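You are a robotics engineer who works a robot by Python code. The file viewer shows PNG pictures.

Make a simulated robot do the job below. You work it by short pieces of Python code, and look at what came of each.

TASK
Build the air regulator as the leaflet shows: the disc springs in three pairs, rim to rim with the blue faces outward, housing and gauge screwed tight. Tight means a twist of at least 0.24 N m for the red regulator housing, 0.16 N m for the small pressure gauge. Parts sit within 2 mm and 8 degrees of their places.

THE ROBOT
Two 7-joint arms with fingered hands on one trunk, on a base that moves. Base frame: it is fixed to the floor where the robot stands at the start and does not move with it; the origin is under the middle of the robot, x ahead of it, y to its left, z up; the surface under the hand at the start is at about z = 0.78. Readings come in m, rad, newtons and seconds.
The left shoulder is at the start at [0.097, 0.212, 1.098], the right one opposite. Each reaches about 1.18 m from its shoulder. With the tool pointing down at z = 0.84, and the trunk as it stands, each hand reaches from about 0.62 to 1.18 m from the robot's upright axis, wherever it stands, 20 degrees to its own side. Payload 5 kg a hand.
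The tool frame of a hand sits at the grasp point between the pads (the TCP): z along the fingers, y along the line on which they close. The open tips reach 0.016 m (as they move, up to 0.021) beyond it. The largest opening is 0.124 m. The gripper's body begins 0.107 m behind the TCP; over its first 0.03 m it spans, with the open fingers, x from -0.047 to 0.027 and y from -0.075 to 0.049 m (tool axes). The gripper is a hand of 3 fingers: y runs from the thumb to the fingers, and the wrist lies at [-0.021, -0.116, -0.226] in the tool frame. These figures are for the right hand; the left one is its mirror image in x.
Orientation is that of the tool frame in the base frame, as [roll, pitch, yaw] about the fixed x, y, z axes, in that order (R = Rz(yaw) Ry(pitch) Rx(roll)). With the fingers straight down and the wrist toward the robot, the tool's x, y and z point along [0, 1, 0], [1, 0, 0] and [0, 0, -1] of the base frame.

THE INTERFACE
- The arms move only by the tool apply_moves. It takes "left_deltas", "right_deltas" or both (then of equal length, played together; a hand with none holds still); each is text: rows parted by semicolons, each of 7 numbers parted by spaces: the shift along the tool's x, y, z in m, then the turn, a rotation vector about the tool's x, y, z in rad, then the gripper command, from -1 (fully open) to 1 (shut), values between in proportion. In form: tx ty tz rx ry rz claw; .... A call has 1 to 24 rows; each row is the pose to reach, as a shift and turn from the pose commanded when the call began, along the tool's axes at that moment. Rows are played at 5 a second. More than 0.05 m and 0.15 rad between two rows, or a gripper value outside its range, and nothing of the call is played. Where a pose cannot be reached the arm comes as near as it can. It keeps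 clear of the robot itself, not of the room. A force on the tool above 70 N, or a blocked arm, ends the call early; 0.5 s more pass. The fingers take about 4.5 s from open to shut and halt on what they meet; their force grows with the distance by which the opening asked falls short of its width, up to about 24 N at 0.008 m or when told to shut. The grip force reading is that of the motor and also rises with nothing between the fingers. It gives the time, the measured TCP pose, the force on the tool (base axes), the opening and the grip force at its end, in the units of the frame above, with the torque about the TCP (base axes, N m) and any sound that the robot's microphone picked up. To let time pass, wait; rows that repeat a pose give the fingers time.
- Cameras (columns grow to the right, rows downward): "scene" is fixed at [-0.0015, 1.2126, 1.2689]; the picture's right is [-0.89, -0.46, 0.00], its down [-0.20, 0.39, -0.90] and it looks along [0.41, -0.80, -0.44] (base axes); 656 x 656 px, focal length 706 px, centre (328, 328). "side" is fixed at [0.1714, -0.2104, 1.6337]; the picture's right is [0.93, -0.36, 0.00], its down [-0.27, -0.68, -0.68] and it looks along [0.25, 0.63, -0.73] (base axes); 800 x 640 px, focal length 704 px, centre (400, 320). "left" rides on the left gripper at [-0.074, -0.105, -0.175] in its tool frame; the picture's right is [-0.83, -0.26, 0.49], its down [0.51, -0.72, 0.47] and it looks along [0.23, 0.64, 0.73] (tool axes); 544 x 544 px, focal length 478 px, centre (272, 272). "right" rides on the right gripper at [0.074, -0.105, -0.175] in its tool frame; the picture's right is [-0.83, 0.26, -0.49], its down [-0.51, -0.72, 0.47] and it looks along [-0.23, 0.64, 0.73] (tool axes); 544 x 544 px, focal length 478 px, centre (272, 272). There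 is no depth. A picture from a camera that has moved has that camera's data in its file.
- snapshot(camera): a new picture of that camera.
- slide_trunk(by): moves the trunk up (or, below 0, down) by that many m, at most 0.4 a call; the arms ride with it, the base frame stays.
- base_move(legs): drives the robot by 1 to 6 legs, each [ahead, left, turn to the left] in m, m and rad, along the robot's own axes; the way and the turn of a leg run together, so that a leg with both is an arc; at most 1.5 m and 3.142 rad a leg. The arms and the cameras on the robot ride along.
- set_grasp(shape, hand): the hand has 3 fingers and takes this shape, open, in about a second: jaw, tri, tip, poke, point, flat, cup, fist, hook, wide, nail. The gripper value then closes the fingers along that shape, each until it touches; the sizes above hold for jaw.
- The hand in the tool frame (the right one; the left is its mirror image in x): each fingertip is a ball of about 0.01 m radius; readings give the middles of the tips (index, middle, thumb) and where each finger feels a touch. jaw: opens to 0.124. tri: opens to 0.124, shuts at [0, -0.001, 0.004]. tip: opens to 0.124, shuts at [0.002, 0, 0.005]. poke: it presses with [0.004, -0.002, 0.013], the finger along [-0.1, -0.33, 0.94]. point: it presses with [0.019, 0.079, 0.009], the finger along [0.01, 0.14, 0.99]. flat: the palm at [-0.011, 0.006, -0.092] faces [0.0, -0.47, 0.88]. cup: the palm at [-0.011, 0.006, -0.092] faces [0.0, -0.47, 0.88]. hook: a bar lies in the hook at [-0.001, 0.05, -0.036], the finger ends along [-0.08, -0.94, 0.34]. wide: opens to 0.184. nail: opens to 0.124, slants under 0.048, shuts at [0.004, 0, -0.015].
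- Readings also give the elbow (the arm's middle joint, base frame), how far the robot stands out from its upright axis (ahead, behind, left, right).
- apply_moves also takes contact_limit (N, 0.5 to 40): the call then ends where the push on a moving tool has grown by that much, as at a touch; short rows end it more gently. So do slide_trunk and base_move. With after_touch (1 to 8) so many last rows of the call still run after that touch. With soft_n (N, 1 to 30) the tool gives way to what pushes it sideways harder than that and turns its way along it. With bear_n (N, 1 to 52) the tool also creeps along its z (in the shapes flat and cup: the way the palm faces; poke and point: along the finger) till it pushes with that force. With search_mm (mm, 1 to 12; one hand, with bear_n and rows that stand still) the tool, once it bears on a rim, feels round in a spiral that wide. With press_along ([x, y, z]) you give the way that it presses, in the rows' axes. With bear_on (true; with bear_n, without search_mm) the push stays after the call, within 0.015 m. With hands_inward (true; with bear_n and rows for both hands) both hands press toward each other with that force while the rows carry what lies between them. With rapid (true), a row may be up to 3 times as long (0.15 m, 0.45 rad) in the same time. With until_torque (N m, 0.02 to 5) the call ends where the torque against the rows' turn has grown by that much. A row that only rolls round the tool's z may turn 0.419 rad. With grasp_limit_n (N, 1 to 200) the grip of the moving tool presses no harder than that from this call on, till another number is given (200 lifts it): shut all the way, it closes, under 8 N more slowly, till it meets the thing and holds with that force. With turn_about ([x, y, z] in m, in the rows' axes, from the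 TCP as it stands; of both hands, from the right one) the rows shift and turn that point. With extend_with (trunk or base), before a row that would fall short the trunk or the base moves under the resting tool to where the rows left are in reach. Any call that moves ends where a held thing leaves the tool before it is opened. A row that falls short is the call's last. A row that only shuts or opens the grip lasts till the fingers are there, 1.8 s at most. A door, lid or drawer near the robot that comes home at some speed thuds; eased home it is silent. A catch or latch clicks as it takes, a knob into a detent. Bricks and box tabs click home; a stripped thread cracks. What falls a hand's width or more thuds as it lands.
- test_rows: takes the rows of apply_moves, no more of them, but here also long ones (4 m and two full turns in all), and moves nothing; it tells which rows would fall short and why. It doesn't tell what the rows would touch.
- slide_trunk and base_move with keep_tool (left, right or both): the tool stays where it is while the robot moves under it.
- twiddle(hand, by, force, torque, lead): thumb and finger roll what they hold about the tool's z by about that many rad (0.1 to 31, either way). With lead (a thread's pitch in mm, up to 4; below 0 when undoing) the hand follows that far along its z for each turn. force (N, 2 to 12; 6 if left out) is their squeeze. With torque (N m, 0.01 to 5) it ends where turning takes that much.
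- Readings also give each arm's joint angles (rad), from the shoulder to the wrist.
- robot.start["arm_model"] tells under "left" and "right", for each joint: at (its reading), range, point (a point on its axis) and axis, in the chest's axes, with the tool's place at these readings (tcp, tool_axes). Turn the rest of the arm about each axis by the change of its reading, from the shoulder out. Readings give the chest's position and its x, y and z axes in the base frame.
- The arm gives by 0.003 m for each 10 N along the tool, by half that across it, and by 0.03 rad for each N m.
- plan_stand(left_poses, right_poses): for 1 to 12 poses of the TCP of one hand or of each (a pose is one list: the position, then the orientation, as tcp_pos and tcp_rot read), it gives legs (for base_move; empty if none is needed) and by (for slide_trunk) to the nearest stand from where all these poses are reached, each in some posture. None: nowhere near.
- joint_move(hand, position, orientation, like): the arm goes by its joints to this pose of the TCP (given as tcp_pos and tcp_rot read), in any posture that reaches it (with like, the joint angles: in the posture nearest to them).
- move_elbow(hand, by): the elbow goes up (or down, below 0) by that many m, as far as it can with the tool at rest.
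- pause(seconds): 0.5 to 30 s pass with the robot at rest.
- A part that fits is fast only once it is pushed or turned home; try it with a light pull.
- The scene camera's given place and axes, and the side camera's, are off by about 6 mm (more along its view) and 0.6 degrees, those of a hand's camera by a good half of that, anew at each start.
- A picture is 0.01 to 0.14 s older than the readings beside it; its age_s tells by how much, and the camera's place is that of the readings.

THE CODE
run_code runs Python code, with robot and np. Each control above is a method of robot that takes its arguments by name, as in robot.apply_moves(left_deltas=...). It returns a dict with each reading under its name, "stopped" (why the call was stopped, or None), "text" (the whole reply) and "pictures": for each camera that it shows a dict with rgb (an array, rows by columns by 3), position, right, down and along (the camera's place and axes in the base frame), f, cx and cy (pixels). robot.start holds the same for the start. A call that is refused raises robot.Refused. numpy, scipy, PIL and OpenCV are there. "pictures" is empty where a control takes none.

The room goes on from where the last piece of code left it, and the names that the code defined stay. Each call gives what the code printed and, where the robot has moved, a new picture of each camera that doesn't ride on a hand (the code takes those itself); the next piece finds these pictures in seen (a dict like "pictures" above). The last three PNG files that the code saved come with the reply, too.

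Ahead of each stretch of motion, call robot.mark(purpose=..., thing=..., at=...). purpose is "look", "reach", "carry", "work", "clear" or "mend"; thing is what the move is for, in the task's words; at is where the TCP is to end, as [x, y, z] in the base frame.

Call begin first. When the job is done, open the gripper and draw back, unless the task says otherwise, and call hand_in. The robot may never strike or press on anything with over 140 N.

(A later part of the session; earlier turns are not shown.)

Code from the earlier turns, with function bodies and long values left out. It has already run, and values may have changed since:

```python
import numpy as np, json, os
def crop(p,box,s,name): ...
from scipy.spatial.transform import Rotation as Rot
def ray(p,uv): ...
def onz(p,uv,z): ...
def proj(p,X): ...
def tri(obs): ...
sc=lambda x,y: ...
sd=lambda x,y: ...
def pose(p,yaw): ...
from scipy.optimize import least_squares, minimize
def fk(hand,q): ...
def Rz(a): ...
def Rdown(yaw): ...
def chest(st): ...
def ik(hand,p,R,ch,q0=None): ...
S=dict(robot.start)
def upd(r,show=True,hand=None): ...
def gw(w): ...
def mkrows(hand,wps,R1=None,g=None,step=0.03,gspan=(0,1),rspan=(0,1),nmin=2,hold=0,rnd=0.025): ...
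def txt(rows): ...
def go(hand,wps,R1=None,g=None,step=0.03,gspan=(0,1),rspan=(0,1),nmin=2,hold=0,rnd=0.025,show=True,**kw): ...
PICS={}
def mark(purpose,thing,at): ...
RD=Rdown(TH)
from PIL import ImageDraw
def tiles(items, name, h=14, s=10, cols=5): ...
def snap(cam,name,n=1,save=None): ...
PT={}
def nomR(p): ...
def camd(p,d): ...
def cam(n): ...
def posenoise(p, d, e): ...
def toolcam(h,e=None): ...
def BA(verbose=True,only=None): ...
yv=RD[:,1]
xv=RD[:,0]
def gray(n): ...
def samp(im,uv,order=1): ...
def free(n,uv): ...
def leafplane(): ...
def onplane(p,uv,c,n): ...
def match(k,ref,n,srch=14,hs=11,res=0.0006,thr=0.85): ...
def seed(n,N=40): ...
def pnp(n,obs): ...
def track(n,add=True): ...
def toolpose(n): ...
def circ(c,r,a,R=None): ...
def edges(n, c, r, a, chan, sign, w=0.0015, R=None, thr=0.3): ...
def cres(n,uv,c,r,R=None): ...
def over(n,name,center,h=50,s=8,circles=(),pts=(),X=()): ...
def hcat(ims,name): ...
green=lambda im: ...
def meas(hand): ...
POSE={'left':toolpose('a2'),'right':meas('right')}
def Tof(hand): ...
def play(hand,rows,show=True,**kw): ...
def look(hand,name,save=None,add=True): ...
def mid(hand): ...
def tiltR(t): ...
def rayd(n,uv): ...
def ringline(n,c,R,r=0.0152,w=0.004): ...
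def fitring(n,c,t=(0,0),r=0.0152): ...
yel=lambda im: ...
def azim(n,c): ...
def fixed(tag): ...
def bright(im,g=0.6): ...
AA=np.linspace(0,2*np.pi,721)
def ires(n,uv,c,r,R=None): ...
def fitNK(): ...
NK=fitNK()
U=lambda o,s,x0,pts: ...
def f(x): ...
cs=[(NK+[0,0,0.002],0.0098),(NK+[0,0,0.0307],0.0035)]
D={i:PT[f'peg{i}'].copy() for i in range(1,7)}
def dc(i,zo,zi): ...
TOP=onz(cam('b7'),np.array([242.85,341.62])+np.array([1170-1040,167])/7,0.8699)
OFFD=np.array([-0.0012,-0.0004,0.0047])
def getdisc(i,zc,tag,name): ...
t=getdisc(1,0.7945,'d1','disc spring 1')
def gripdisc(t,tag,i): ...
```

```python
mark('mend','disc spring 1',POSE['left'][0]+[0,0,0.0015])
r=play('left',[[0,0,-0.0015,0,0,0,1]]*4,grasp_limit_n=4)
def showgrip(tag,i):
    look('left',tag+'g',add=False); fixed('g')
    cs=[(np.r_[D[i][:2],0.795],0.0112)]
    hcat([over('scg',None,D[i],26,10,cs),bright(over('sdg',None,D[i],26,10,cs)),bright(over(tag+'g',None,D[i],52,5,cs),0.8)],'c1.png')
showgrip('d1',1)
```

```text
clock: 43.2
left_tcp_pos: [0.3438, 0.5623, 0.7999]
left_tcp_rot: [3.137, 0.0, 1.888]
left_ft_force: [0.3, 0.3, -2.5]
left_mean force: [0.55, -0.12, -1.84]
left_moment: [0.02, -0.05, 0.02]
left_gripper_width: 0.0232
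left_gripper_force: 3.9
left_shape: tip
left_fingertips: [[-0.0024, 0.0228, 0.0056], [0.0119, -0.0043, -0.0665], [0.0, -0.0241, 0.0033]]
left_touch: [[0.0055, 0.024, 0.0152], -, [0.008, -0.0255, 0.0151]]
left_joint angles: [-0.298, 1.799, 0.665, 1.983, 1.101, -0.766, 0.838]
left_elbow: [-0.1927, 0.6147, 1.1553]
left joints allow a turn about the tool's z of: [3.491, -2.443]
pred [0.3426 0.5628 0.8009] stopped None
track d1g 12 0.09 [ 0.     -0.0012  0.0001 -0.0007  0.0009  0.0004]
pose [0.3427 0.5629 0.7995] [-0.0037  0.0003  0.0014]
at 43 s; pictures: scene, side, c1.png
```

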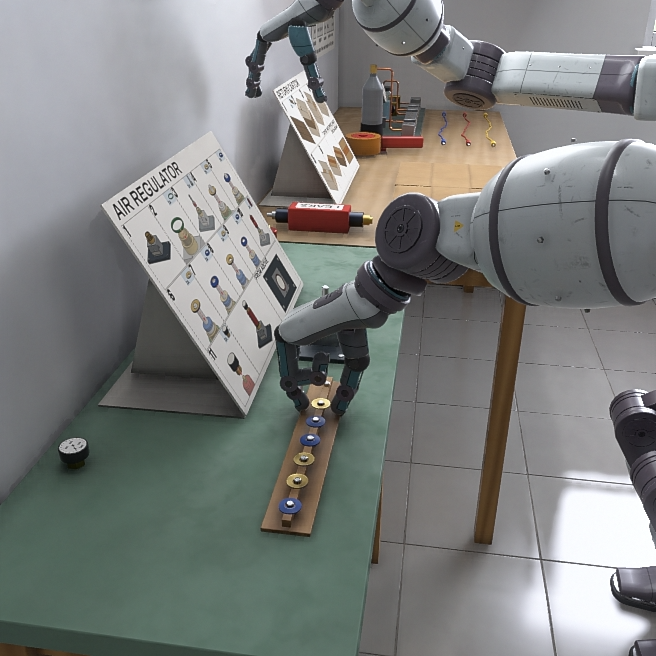

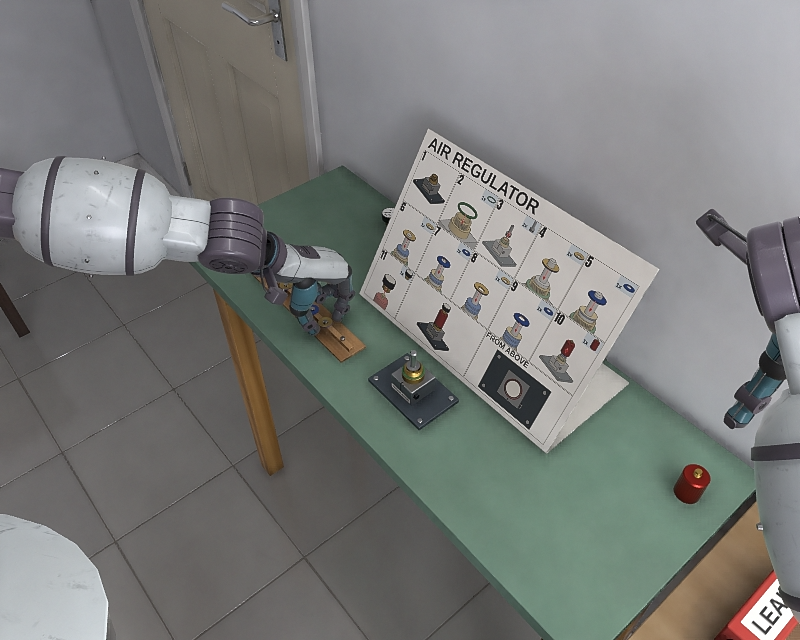

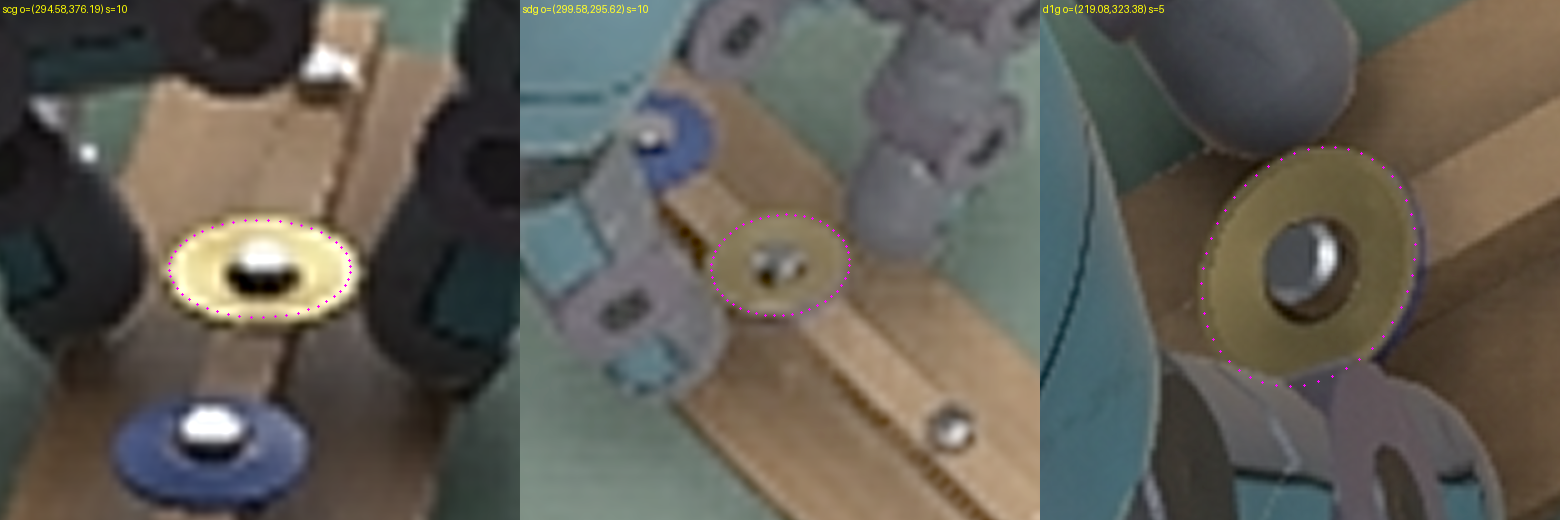

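```python
r=play('left',[[0,0,0,0,0,0,gw(0.028)]])
look('left','d1o',add=False)
if POSE['left'][0][2]>0.8003:
    r=play('left',[[0,0,0,0,0,0,1]],grasp_limit_n=4)
    showgrip('d1',1)
```

```text
clock: 44.2
left_tcp_pos: [0.3432, 0.5627, 0.8021]
left_tcp_rot: [3.137, 0.0, 1.888]
left_ft_force: [0.0, 0.2, -0.9]
left_mean force: [0.19, -0.05, -1.03]
left_moment: [0.03, -0.02, 0.0]
left_gripper_width: 0.0263
left_gripper_force: 0.0
left_shape: tip
left_fingertips: [[-0.0013, 0.0234, 0.0059], [0.0119, -0.0055, -0.0587], [0.0001, -0.0251, 0.0038]]
left_joint angles: [-0.297, 1.799, 0.667, 1.983, 1.105, -0.768, 0.834]
left_elbow: [-0.1914, 0.6148, 1.1521]
left joints allow a turn about the tool's z of: [3.491, -2.443]
pred [0.3427 0.5629 0.7995] stopped None
track d1o 13 0.09 [ 0.0007 -0.0001 -0.0004 -0.0007  0.0018 -0.0008]
pose [0.3429 0.563  0.801 ] [-0.0034  0.0009  0.0024]
clock: 45.3
left_tcp_pos: [0.3432, 0.5626, 0.8026]
left_tcp_rot: [3.136, 0.0, 1.888]
left_ft_force: [-0.1, 0.5, 1.3]
left_mean force: [0.11, 0.22, 1.21]
left_moment: [-0.02, 0.01, 0.0]
left_gripper_width: 0.0166
left_gripper_force: 4.0
left_shape: tip
left_fingertips: [[-0.002, 0.0182, 0.0048], [0.0129, -0.0041, -0.0616], [-0.0005, -0.0196, 0.0039]]
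left_touch: [[-0.0025, 0.011, 0.0066], -, [-0.0015, -0.012, 0.0055]]
left_joint angles: [-0.295, 1.799, 0.667, 1.983, 1.105, -0.768, 0.834]
left_elbow: [-0.1902, 0.6165, 1.154]
left joints allow a turn about the tool's z of: [3.491, -2.443]
pred [0.3429 0.563  0.801 ] stopped None
track d1g 13 0.1 [ 0.0006 -0.0002 -0.0004 -0.001   0.0023 -0.0006]
pose [0.3429 0.5629 0.8015] [-0.0035  0.0008  0.0026]
at 45 s; pictures: scene, side, c1.png
```

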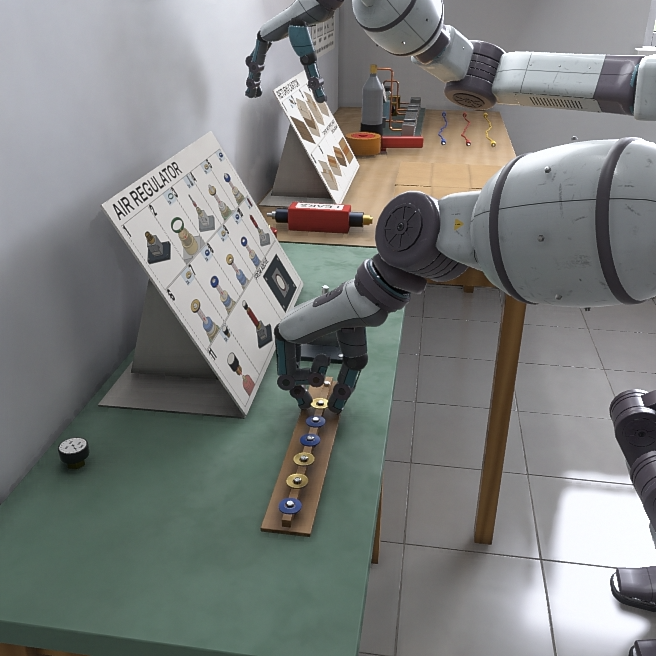

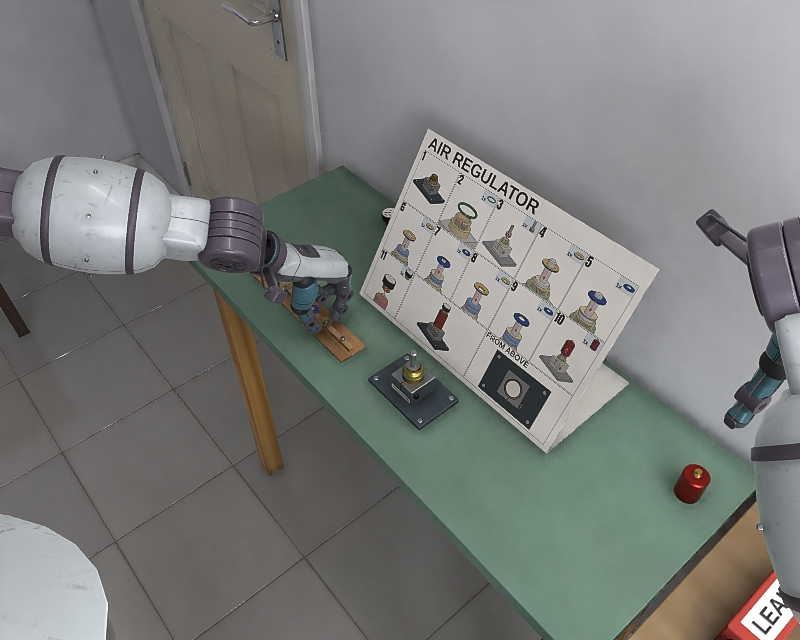

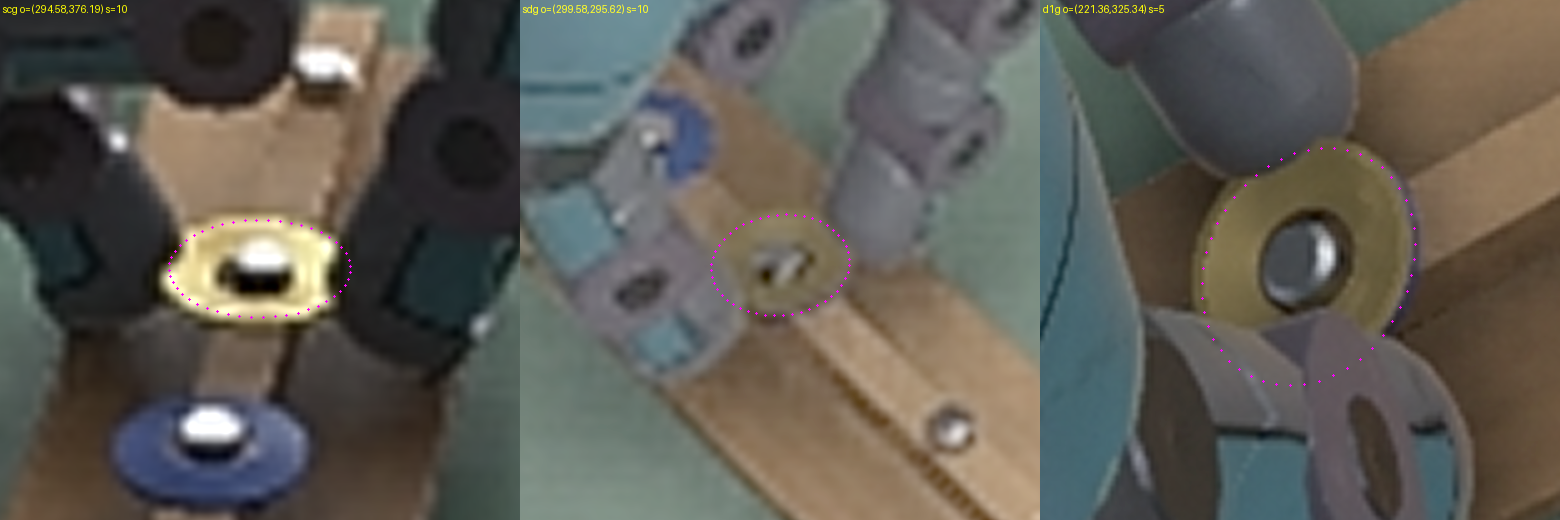

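```python
def carrydisc(tag,name,held=np.array([-0.0008,0.0,0.0065]),tilt=0.0):
    p0=POSE['left'][0]; Rt=RD@Rot.from_rotvec([tilt,0,0]).as_matrix(); t=TOP+[0,0,0.006]-Rt@held
    mark('carry',name,t-[0,0,0.02])
    r=go('left',[np.r_[p0[:2],0.885],t+[0,0,0.02],t],Rt,None,step=0.03,rspan=(0.15,0.85))
    look('left',tag+'p',add=False); fixed(tag)
    p,R=POSE['left']; c=p+R@held; cs=[(c,0.0112),(c,0.0051),(TOP,0.0031)]; print(c-TOP)
    hcat([over('sc'+tag,None,TOP,20,13,cs),bright(over('sd'+tag,None,TOP,20,13,cs)),bright(over(tag+'p',None,TOP+[0,0,0.004],37,7,cs),0.8)],'c1.png')
    return c
c=carrydisc('d1','disc spring 1')
```

```text
clock: 46.4
left_tcp_pos: [0.343, 0.5627, 0.8437]
left_tcp_rot: [3.136, 0.0, 1.888]
left_ft_force: [0.8, 0.4, 0.5]
left_moment: [0.0, -0.02, 0.01]
left_gripper_width: 0.0065
left_gripper_force: 0.1
left_shape: tip
left_fingertips: [[-0.0029, 0.0132, 0.005], [0.0124, -0.005, -0.0572], [-0.0006, -0.0147, 0.0041]]
left_joint angles: [-0.257, 1.773, 0.726, 1.993, 1.182, -0.85, 0.764]
left_elbow: [-0.2065, 0.6132, 1.1552]
left joints allow a turn about the tool's z of: [3.491, -2.443]
stopped in row 3 (left hand): the held thing left the tool; the commanded pose is now the measured one
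pred [0.4262 0.3915 0.8824] stopped stopped in row 3 (left hand): the held thing left the tool; the commanded pose is now the measured one
track d1p 19 0.06 [-0.0001 -0.0001 -0.0001 -0.0009  0.0011 -0.0016]
pose [0.3425 0.5634 0.8428] [-0.0031  0.0012  0.0024]
[-0.0837  0.172  -0.0336]
at 46 s; pictures: scene, side, c1.png
```

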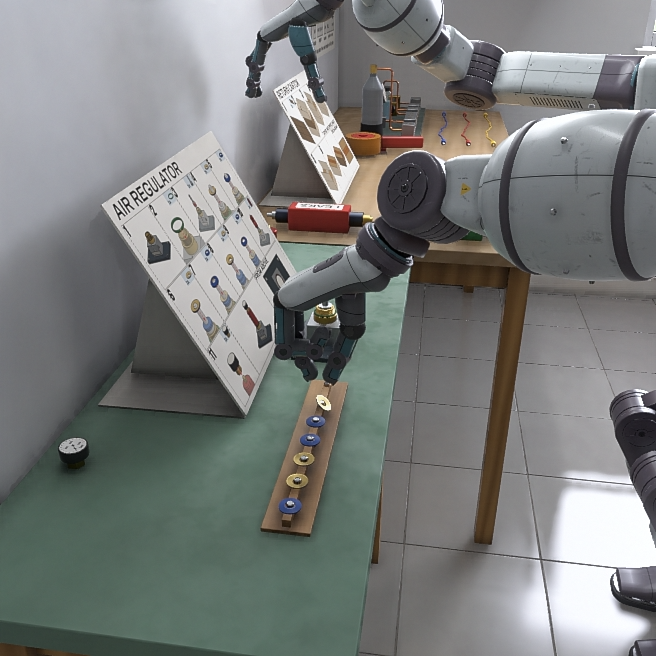

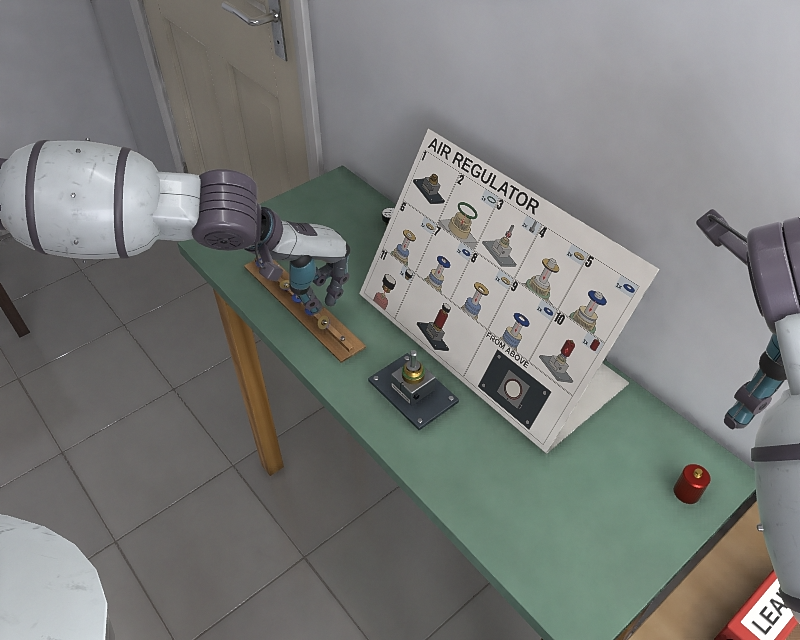

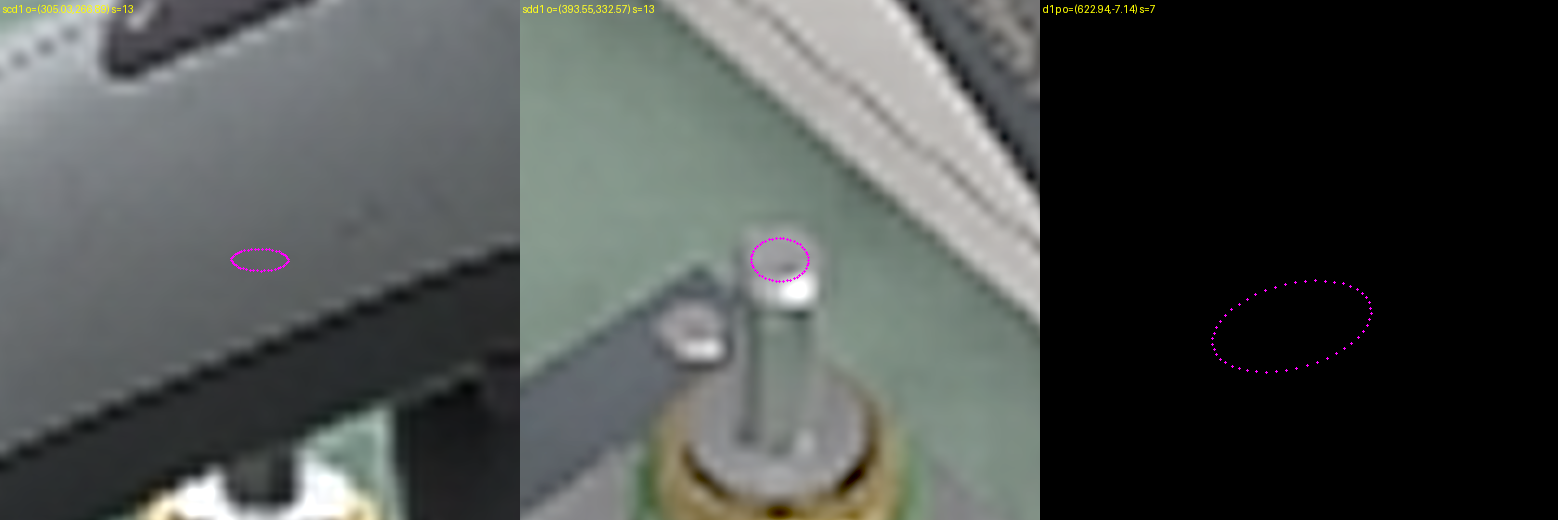

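```python
print(r['text'][-300:])
cs=[(np.r_[D[1][:2],0.795],0.0112)]
hcat([over('scd1',None,D[1],20,13,cs),bright(over('sdd1',None,D[1],20,13,cs)),bright(over('d1p',None,D[1],52,5,cs),0.8)],'c1.png')
crop(PICS['d1p'],(0,0,544,544),2,'c2.png')
```

```text
he tool's z of: [3.491, -2.443]
trunk travel left (down, up): [-0.287, 0.276]
robot x, y, heading: [-0.1823, -0.0951, 0.325]
stands out: [0.963, 0.296, 0.76, 0.535]
chest position: [-0.1085, -0.0659, 1.1097]
chest axes: [[0.7712, 0.2584, -0.5818], [-0.3177, 0.9482, 0.0001], [0.5517, 0.1848, 0.8133]]
at 46 s; pictures: c1.png, c2.png
```

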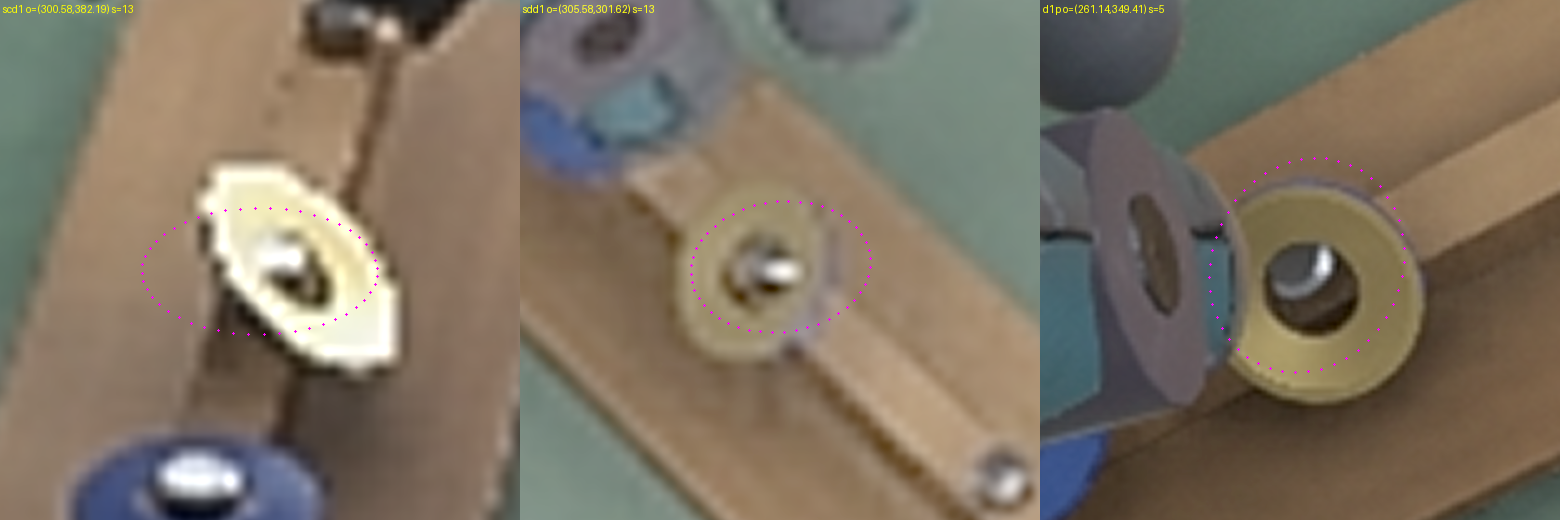

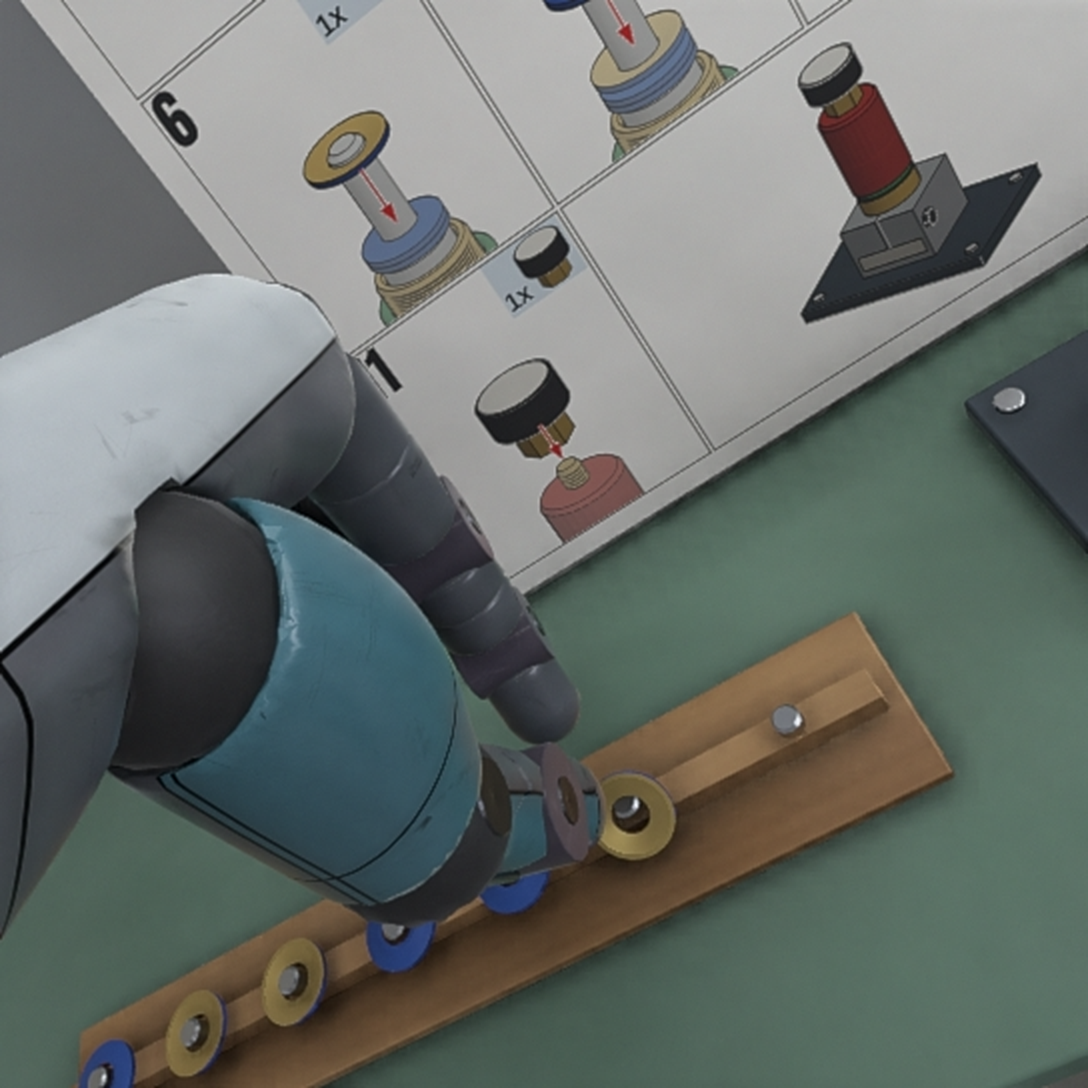

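```python
oh=np.array([261.14,349.41]); oc=np.array([300.58,382.19]); od=np.array([305.58,301.62])
oe=U(oh,5,1040,[(1245,208),(1275,191),(1310,186),(1350,194),(1390,222),(1415,262),(1421,305),(1408,352),(1375,388),(1325,404),(1280,398),(1240,372)])
ie=U(oh,5,1040,[(1312,241),(1345,254),(1360,290),(1346,322),(1313,335),(1280,320),(1265,286),(1280,253)])
se=U(oc,13,0,[(205,180),(245,165),(310,190),(370,250),(397,320),(390,358),(350,368),(290,340),(235,285),(205,225)])
de=U(od,13,520,[(770,185),(815,210),(825,270),(800,335),(745,360),(695,335),(677,280),(705,215)])
def f(x):
    R=tiltR(x[3:5]); a=R[:,2]; b=x[:3]
    return np.r_[ires('d1p',oe,b,x[5],R),ires('d1p',ie,b-a*x[7],x[6],R),ires('scd1',se,b,x[5],R),ires('sdd1',de,b,x[5],R)*0.5,(x[7]-0.001)/0.0005]
t0=-0.75*xv
s=least_squares(f,np.r_[D[1]-0.003*yv,t0[:2],0.0112,0.005,0.001],x_scale=[.001]*3+[.05]*2+[.001]*3); xd=s.x; print(xd,s.fun.round(1))
R=tiltR(xd[3:5]); print('centre rel peg top (tool axes)',RD.T@(xd[:3]-D[1]),'normal',RD.T@R[:,2],np.degrees(np.arccos(R[2,2])))
Q=circ(xd[:3],xd[5],AA,R); print(RD.T@(Q[Q[:,2].argmax()]-D[1]),Q[:,2].max(),RD.T@(Q[Q[:,2].argmin()]-D[1]),Q[:,2].min())
cs=[(xd[:3],xd[5],R),(xd[:3]-R[:,2]*xd[7],xd[6],R),(D[1],0.0033)]
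hcat([over('scd1',None,D[1],20,13,cs),bright(over('sdd1',None,D[1],20,13,cs)),bright(over('d1p',None,D[1],32,8,cs),0.8)],'c1.png')
# rail end and bare peg
e0=PT['peg0']-xv*0.025
hcat([bright(over(n,None,PT['peg0']-xv*0.013,42,6,[(PT['peg0'],0.0033)]),0.8) for n in ['a1','a3','d1p']],'c2.png')
```

```text
[ 0.3391  0.5612  0.7961  0.2075 -0.6536  0.0115  0.005   0.0013] [ 0.9  0.4  0.1 -0.2 -0.2  0.   0.4  0.4 -0.  -0.3 -0.5 -0.1 -0.4 -0.6  0.   0.5  0.3  0.2  0.  -0.  -0.5 -0.2 -0.2 -0.3 -0.2 -0.6 -0.4 -0.1 -0.  -0.1  0.
  0.   0.2  0.   0.1  0.1 -0.1 -0.1  0.6]
centre rel peg top (tool axes) [ 0.0002 -0.0039  0.0001] normal [ 0.0081 -0.6332 -0.774 ] 39.288526603598356
[ 0.      0.005  -0.0072] 0.8034350669884082 [ 0.0003 -0.0128  0.0073] 0.7888624808998245
at 46 s; pictures: c1.png, c2.png
```

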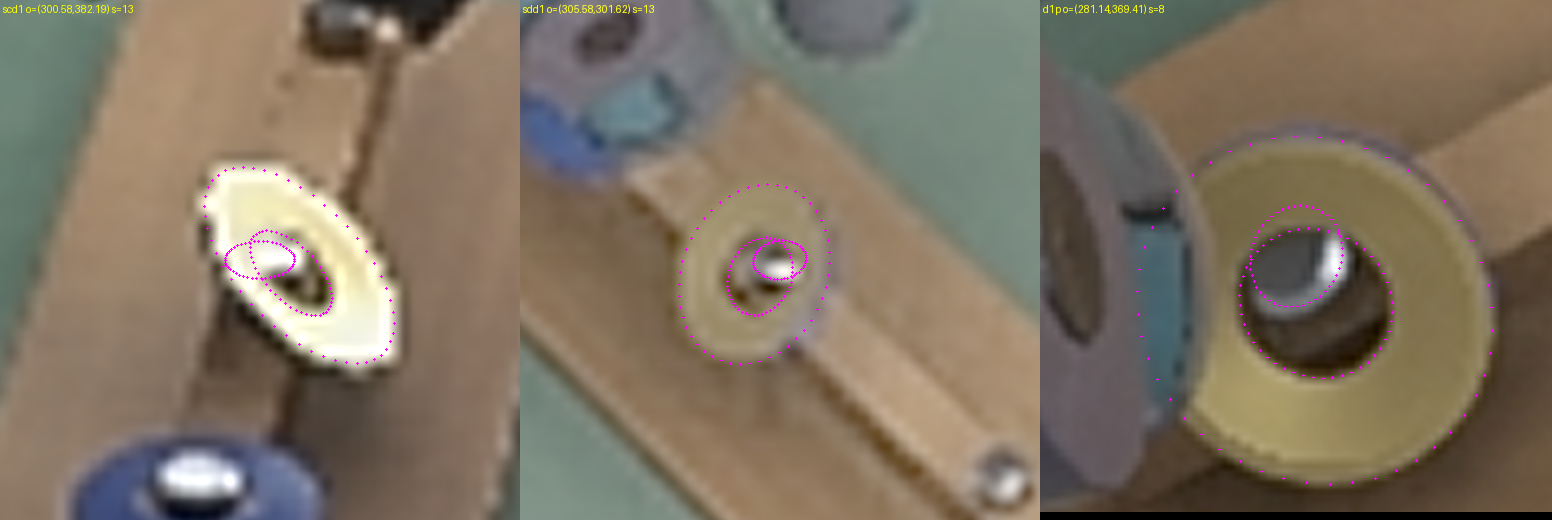

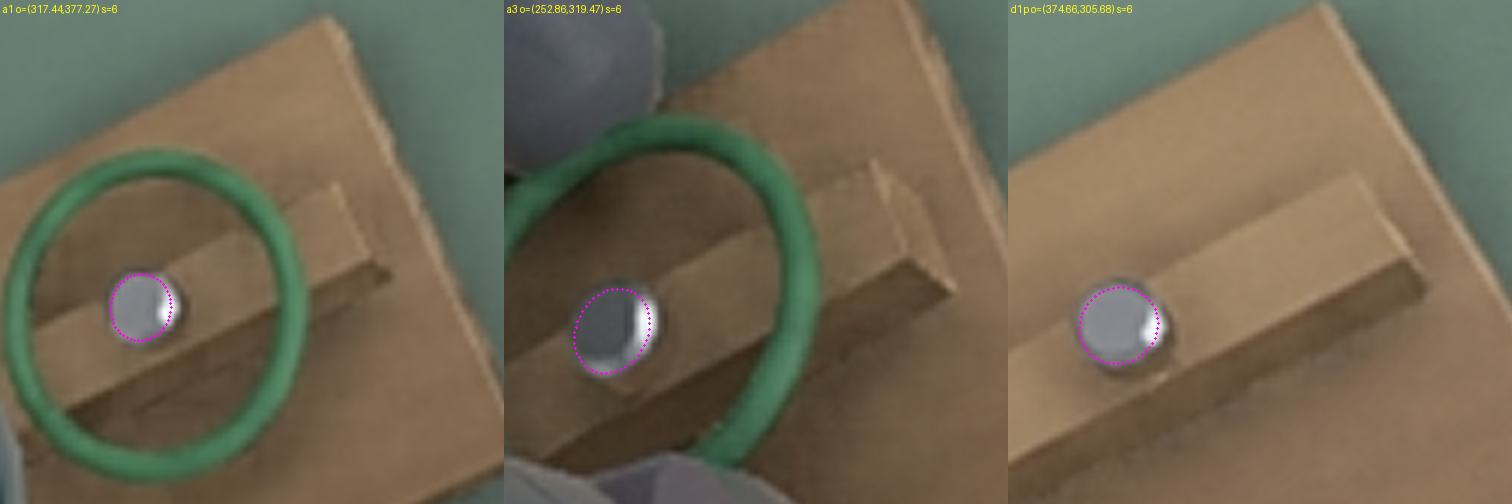

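```python
def intool(nfix,uv,nhand,x):
    p,R=toolpose(nhand); X=onplane(cam(nfix),uv,p+R[:,0]*x,R[:,0]); return R.T@(X-p)
for x in (0,0.007):
    print([intool('sc9',np.array([305.22,277.1])+np.array(q)/13,'b7',x) for q in [(40,315),(458,372)]])
print([intool('sc9',np.array([305.22,277.1])+np.array(q)/13,'b7',-0.001) for q in [(152,220),(90,297),(350,265),(425,347)]])
def balls(im,n,nh,center,h,s,rs=(0.009,0.01)):
    p,R=toolpose(nh); cn=cam(n); c=proj(cn,center); d=ImageDraw.Draw(im); T=np.array(PICS[nh]['S'][PICS[nh]['cam']+'_fingertips'])
    for t,r in zip(T[[0,2]],rs):
        X=p+R@t; q=(proj(cn,X)-c+h)*s; rr=r*cn['f']/((X-cn['position'])@cn['along'])*s; d.ellipse([q[0]-rr,q[1]-rr,q[0]+rr,q[1]+rr],outline=(255,255,0))
    return im
c1=toolpose('b7')[0]; c2=toolpose('d1g')[0]; c3=toolpose('b4')[0]
hcat([balls(bright(over('sc9',None,c1,26,10),0.5),'sc9','b7',c1,26,10),balls(bright(over('scg',None,c2,32,8),0.5),'scg','d1g',c2,32,8),balls(bright(over('sc6',None,toolpose('b1')[0],52,5),0.5),'sc6','b1',toolpose('b1')[0],52,5)],'c1.png')
print(tri([(cam('a1'),U(np.array([317.44,377.27]),6,0,(372,259))),(cam('a3'),U(np.array([252.86,319.47]),6,504,(910,256))),(cam('d1p'),U(np.array([374.66,305.68]),6,1008,(1406,250)))]))
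print(tri([(cam('a1'),U(np.array([317.44,377.27]),6,0,(392,276))),(cam('a3'),U(np.array([252.86,319.47]),6,504,(955,293))),(cam('d1p'),U(np.array([374.66,305.68]),6,1008,(1428,291)))]))
print(tri([(cam('a1'),U(np.array([317.44,377.27]),6,0,(334,183))),(cam('a3'),U(np.array([252.86,319.47]),6,504,(875,160))),(cam('d1p'),U(np.array([374.66,305.68]),6,1008,(1355,170)))]))
```

```text
[array([0.    , 0.0238, 0.0179]), array([ 0.    , -0.0234,  0.0192])]
[array([0.007 , 0.0226, 0.0147]), array([ 0.007 , -0.0242,  0.0159])]
[array([-0.001 ,  0.0118,  0.0053]), array([-0.001 ,  0.0184,  0.0155]), array([-0.001 , -0.0105,  0.0081]), array([-0.001 , -0.0194,  0.0171])]
(array([0.3604, 0.4944, 0.7931]), [0.0003, 0.0001, 0.0004])
(array([0.3609, 0.4951, 0.7835]), [0.0001, 0.0001, 0.0001])
(array([0.3687, 0.4975, 0.7924]), [0.0002, 0.0002, 0.0001])
at 46 s; pictures: c1.png
```

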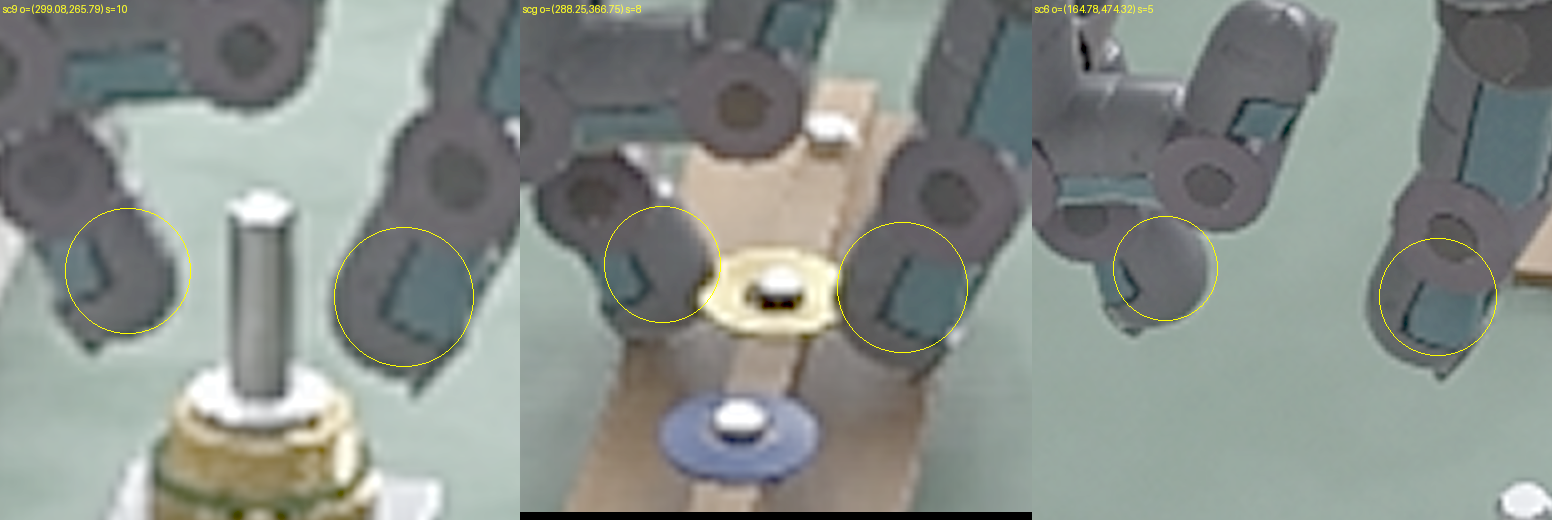

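```python
def thumbat(y,z): return np.r_[D[1][:2],z]+yv*(y+0.0235)+xv*0.0003
mark('mend','disc spring 1',thumbat(0.002,0.8128))
r=go('left',[thumbat(-0.013,0.825),thumbat(-0.011,0.8128)],RD,gw(0.025),step=0.012,rnd=0.005,show=False)
look('left','m1',add=False); print(S['left_fingertips'],S['left_gripper_width'],RD.T@(POSE['left'][0]-thumbat(-0.011,0.8128)))
r=go('left',[thumbat(-0.002,0.8128)],RD,None,step=0.002,contact_limit=2)
look('left','m2',add=False); fixed('m')
cs=[(np.r_[D[1][:2],0.795],0.0112)]
def show3(tag,hn,c,cs,name='c1.png',h=26,hh=52):
    hcat([bright(over('sc'+tag,None,c,h,260//h,cs),0.8),bright(over('sd'+tag,None,c,h,260//h,cs)),bright(over(hn,None,c,hh,260/hh,cs),0.8)],name)
show3('m','m2',D[1],cs)
```

```text
track m1 15 0.07 [ 0.0001  0.0005 -0.0008 -0.0006  0.001  -0.0011]
pose [0.3545 0.5669 0.8133] [-0.0043  0.0014  0.0027]
[[-0.002, 0.0221, 0.005], [0.0124, -0.005, -0.0572], [0.0002, -0.0231, 0.0039]] 0.0237 [ 0.0004  0.     -0.0005]
clock: 49.6
left_tcp_pos: [0.3632, 0.5703, 0.8124]
left_tcp_rot: [-3.136, -0.002, 1.897]
left_ft_force: [0.3, -0.1, 0.1]
left_moment: [-0.02, 0.04, 0.0]
left_gripper_width: 0.0243
left_gripper_force: 0.1
left_shape: tip
left_fingertips: [[-0.002, 0.0221, 0.005], [0.0124, -0.005, -0.0572], [0.0003, -0.0236, 0.0047]]
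left_touch: [-, -, [0.0, -0.0235, 0.0144]]
left_joint angles: [-0.323, 1.848, 0.703, 1.93, 1.161, -0.77, 0.819]
left_elbow: [-0.172, 0.6167, 1.1643]
left joints allow a turn about the tool's z of: [3.491, -2.443]
pred [0.3631 0.5693 0.8128] stopped None
track m2 14 0.07 [ 0.0008  0.0007 -0.0006 -0.0002  0.0019 -0.0008]
pose [0.3633 0.5693 0.8125] [ 0.0066 -0.0001 -0.0057]
at 50 s; pictures: scene, side, c1.png
```

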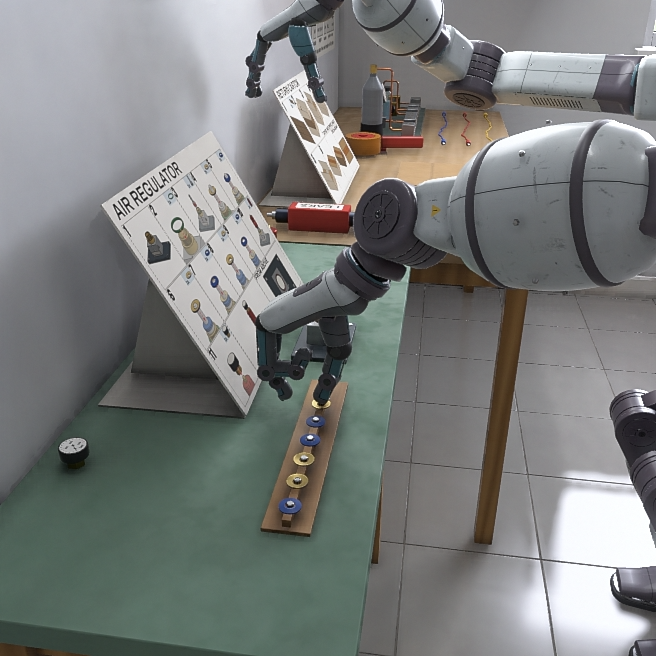

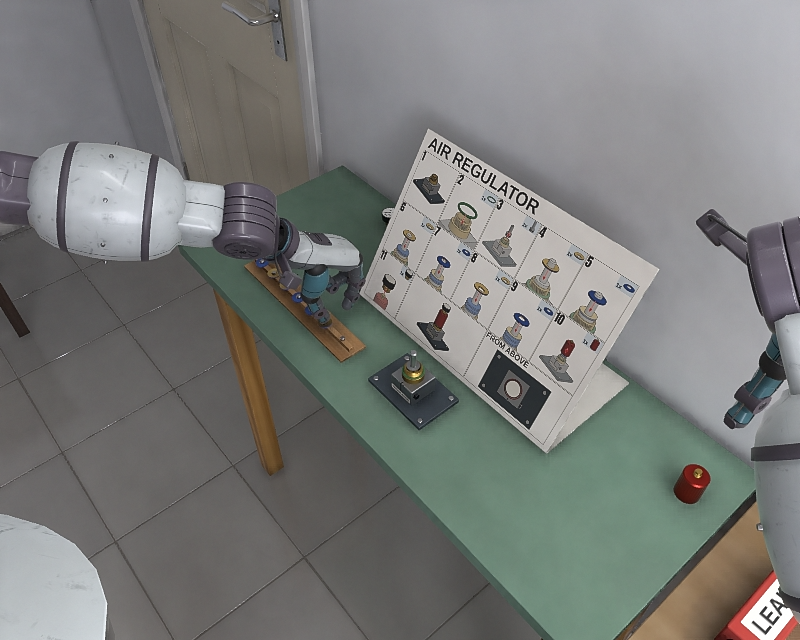

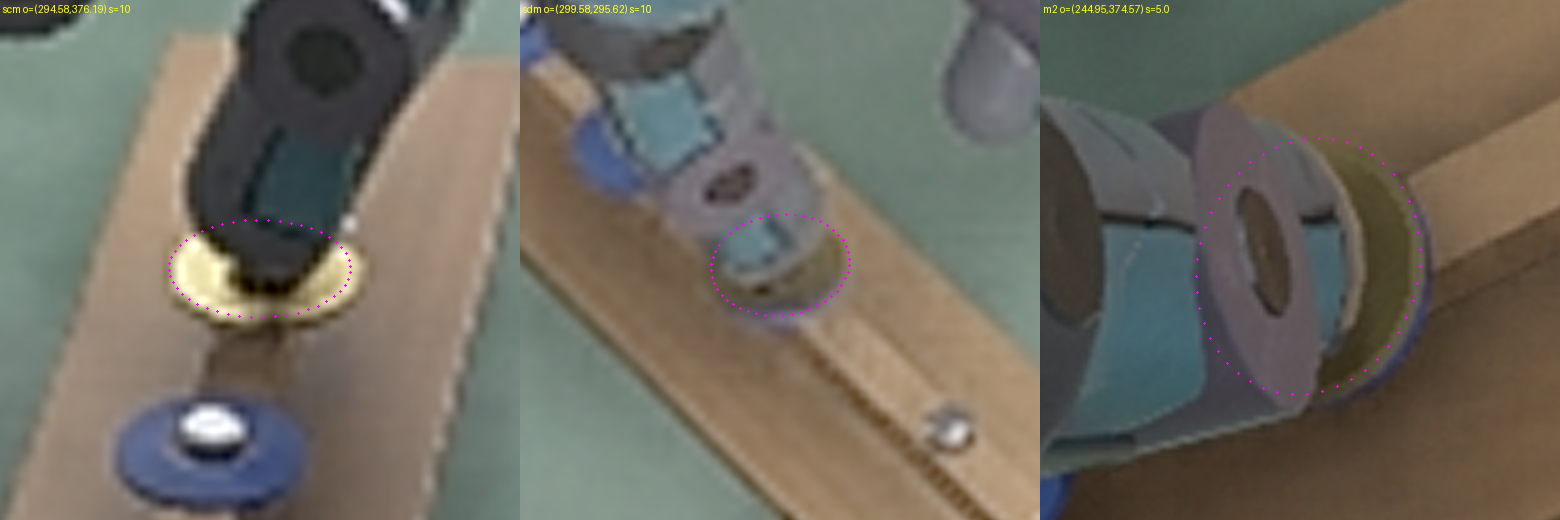

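```python
tc=toolcam('left')
for n,uv in [('d1g',(266.8,342.5)),('a1',(254.2,316.3)),('b2',(262.3,334.5))]:
    y=PICS[n]['S']['left_fingertips'][0][1]
    print(n,PICS[n]['S']['left_fingertips'][0],[onplane(tc,uv,np.array([0,y+dy,0]),np.array([0,1.,0])) for dy in(0,0.001)])
ims=[bright(over(n,None,(272,378),45,8),0.7) for n in ['d1o','d1g']]; hcat(ims,'c1.png')
hcat([bright(over('scg',None,D[1],22,16),0.6),bright(over('sdg',None,D[1],22,16),0.6)],'c2.png')
print(toolpose('d1g')[1].T@(D[1]-toolpose('d1g')[0]))
```

```text
d1g [-0.002, 0.0182, 0.0048] [array([-0.0025,  0.0182,  0.0055]), array([-0.0019,  0.0192,  0.007 ])]
a1 [-0.0006, 0.035, 0.0047] [array([-0.0005,  0.035 ,  0.0045]), array([-0.    ,  0.036 ,  0.0058])]
b2 [-0.0013, 0.0236, 0.0065] [array([-0.0014,  0.0236,  0.0055]), array([-0.0009,  0.0246,  0.0069])]
[-0.0006 -0.0003  0.0053]
at 50 s; pictures: c1.png, c2.png
```

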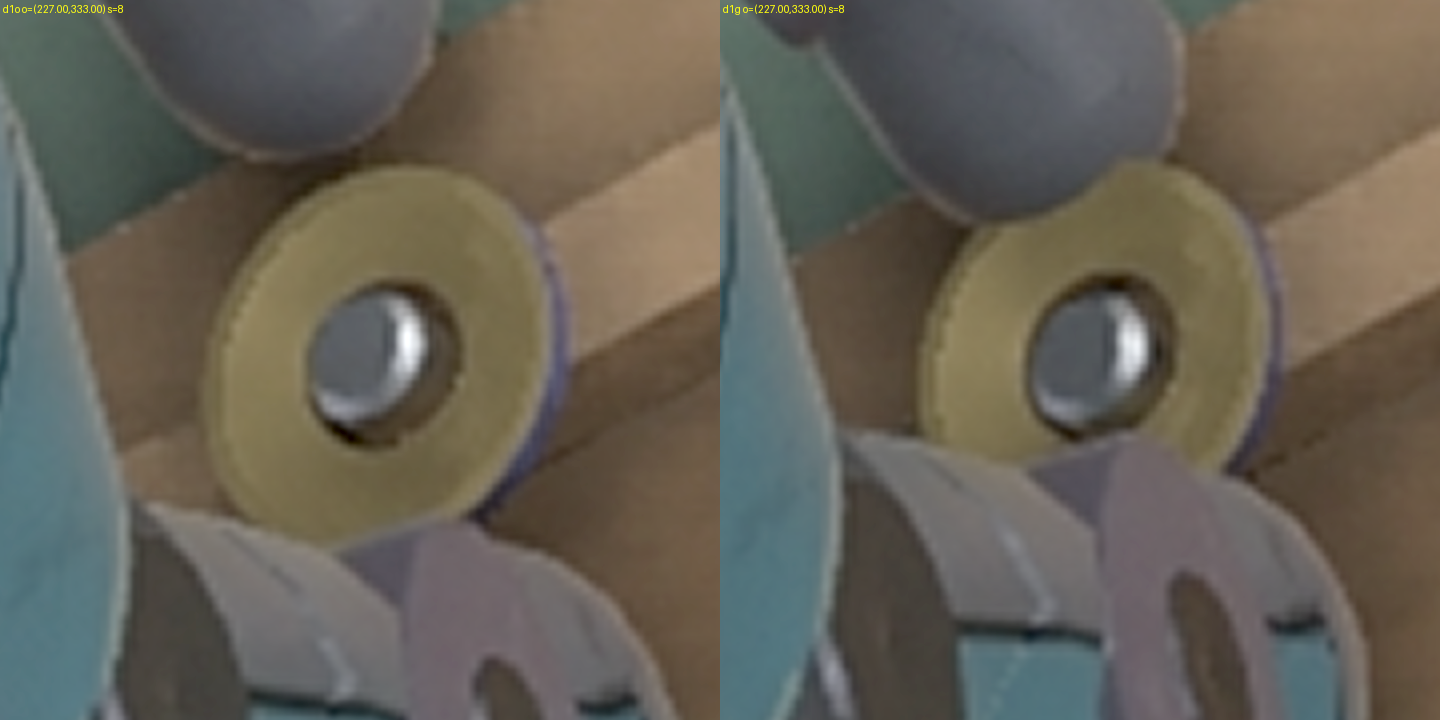

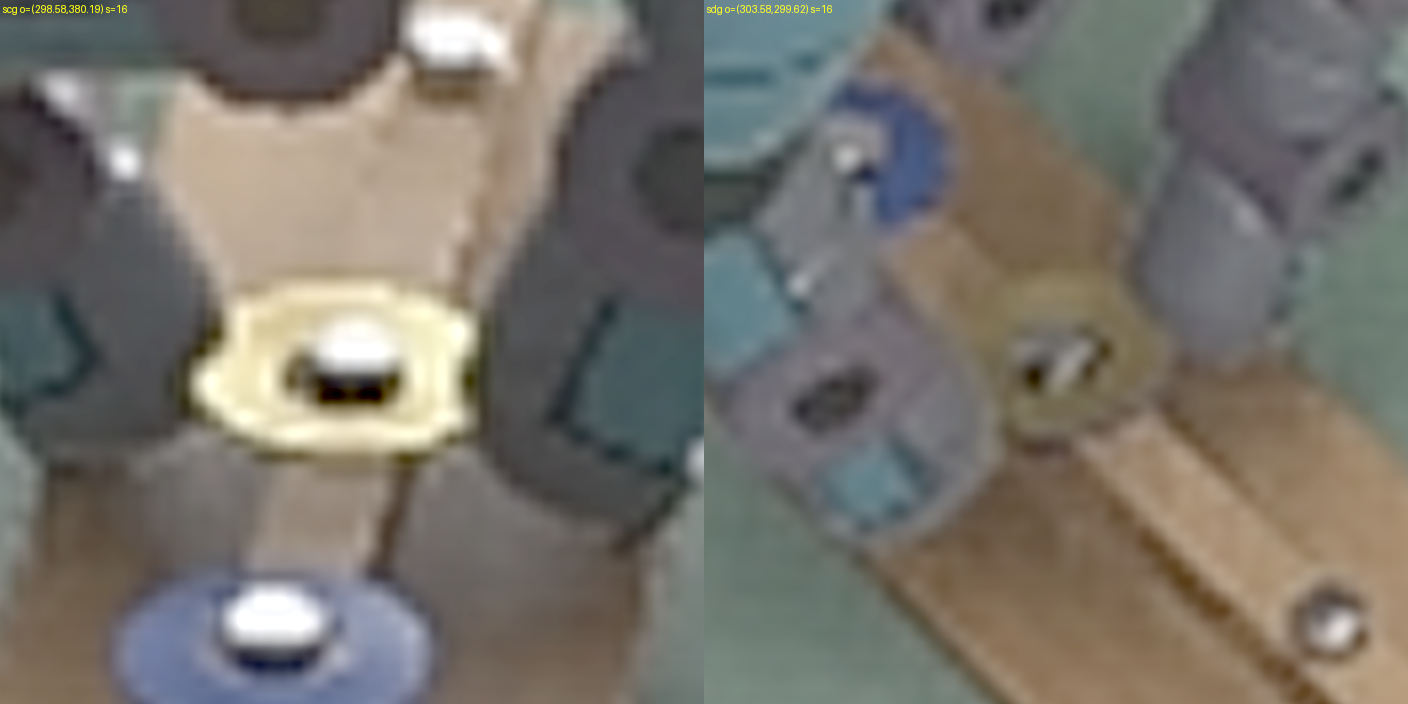

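```python
OFFD=np.array([-0.0015,0.0,0.0])
t=np.r_[D[1][:2],0.8016]-RD@OFFD
mark('mend','disc spring 1',t)
p0=POSE['left'][0]
r=go('left',[p0+[0,0,0.004],t+[0,0,0.016],t+[0,0,0.008]],RD,gw(0.028),step=0.012,rnd=0.005,show=False)
look('left','d1h',add=False); print(S['left_gripper_width'],S['left_fingertips'])
r=go('left',[t],RD,None,step=0.005,contact_limit=2,show=False); print(r['stopped'],r['left_ft_force'],r.get('left_touch'))
look('left','d1o',add=False); p,R=POSE['left']; print(R.T@(D[1]-p))
r=play('left',[[0,0,0,0,0,0,1]],grasp_limit_n=2)
showgrip('d1',1)
hcat([bright(over(n,None,(272,378),45,8),0.7) for n in ['d1o','d1g']],'c2.png')
```

```text
track d1h 14 0.09 [-0.0004 -0.0003  0.0004 -0.0012  0.0017 -0.0001]
pose [0.3422 0.5638 0.8092] [-0.004   0.0026  0.0019]
0.0272 [[-0.0019, 0.0227, 0.0051], [0.0124, -0.005, -0.0572], [-0.0011, -0.0251, 0.0044]]
None [-0.4, -0.6, -0.2] None
track d1o 13 0.08 [-0.0006  0.0008 -0.0012 -0.0001  0.0023 -0.001 ]
pose [0.3424 0.5635 0.8016] [-0.0002 -0.0054  0.0032]
[-0.0013 -0.      0.0054]
clock: 52.9
left_tcp_pos: [0.3415, 0.5636, 0.8022]
left_tcp_rot: [-3.141, 0.002, 1.888]
left_ft_force: [-0.4, 0.0, 0.6]
left_mean force: [-0.06, -0.05, 0.14]
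left_moment: [0.02, -0.03, -0.01]
left_gripper_width: 0.0183
left_gripper_force: 2.1
left_shape: tip
left_fingertips: [[-0.0025, 0.0177, 0.0054], [0.0122, -0.0037, -0.0598], [0.0001, -0.0211, 0.0035]]
left_touch: [[-0.0012, 0.01, 0.0048], -, [-0.0008, -0.0127, 0.0061]]
left_joint angles: [-0.307, 1.794, 0.682, 1.979, 1.117, -0.771, 0.82]
left_elbow: [-0.196, 0.6152, 1.1554]
left joints allow a turn about the tool's z of: [3.491, -2.443]
pred [0.3424 0.5635 0.8016] stopped None
track d1g 13 0.09 [-0.0004  0.0008 -0.0012 -0.0003  0.0017 -0.0005]
pose [0.3422 0.5636 0.8019] [-0.0009 -0.0037  0.003 ]
at 53 s; pictures: scene, side, c1.png, c2.png
```

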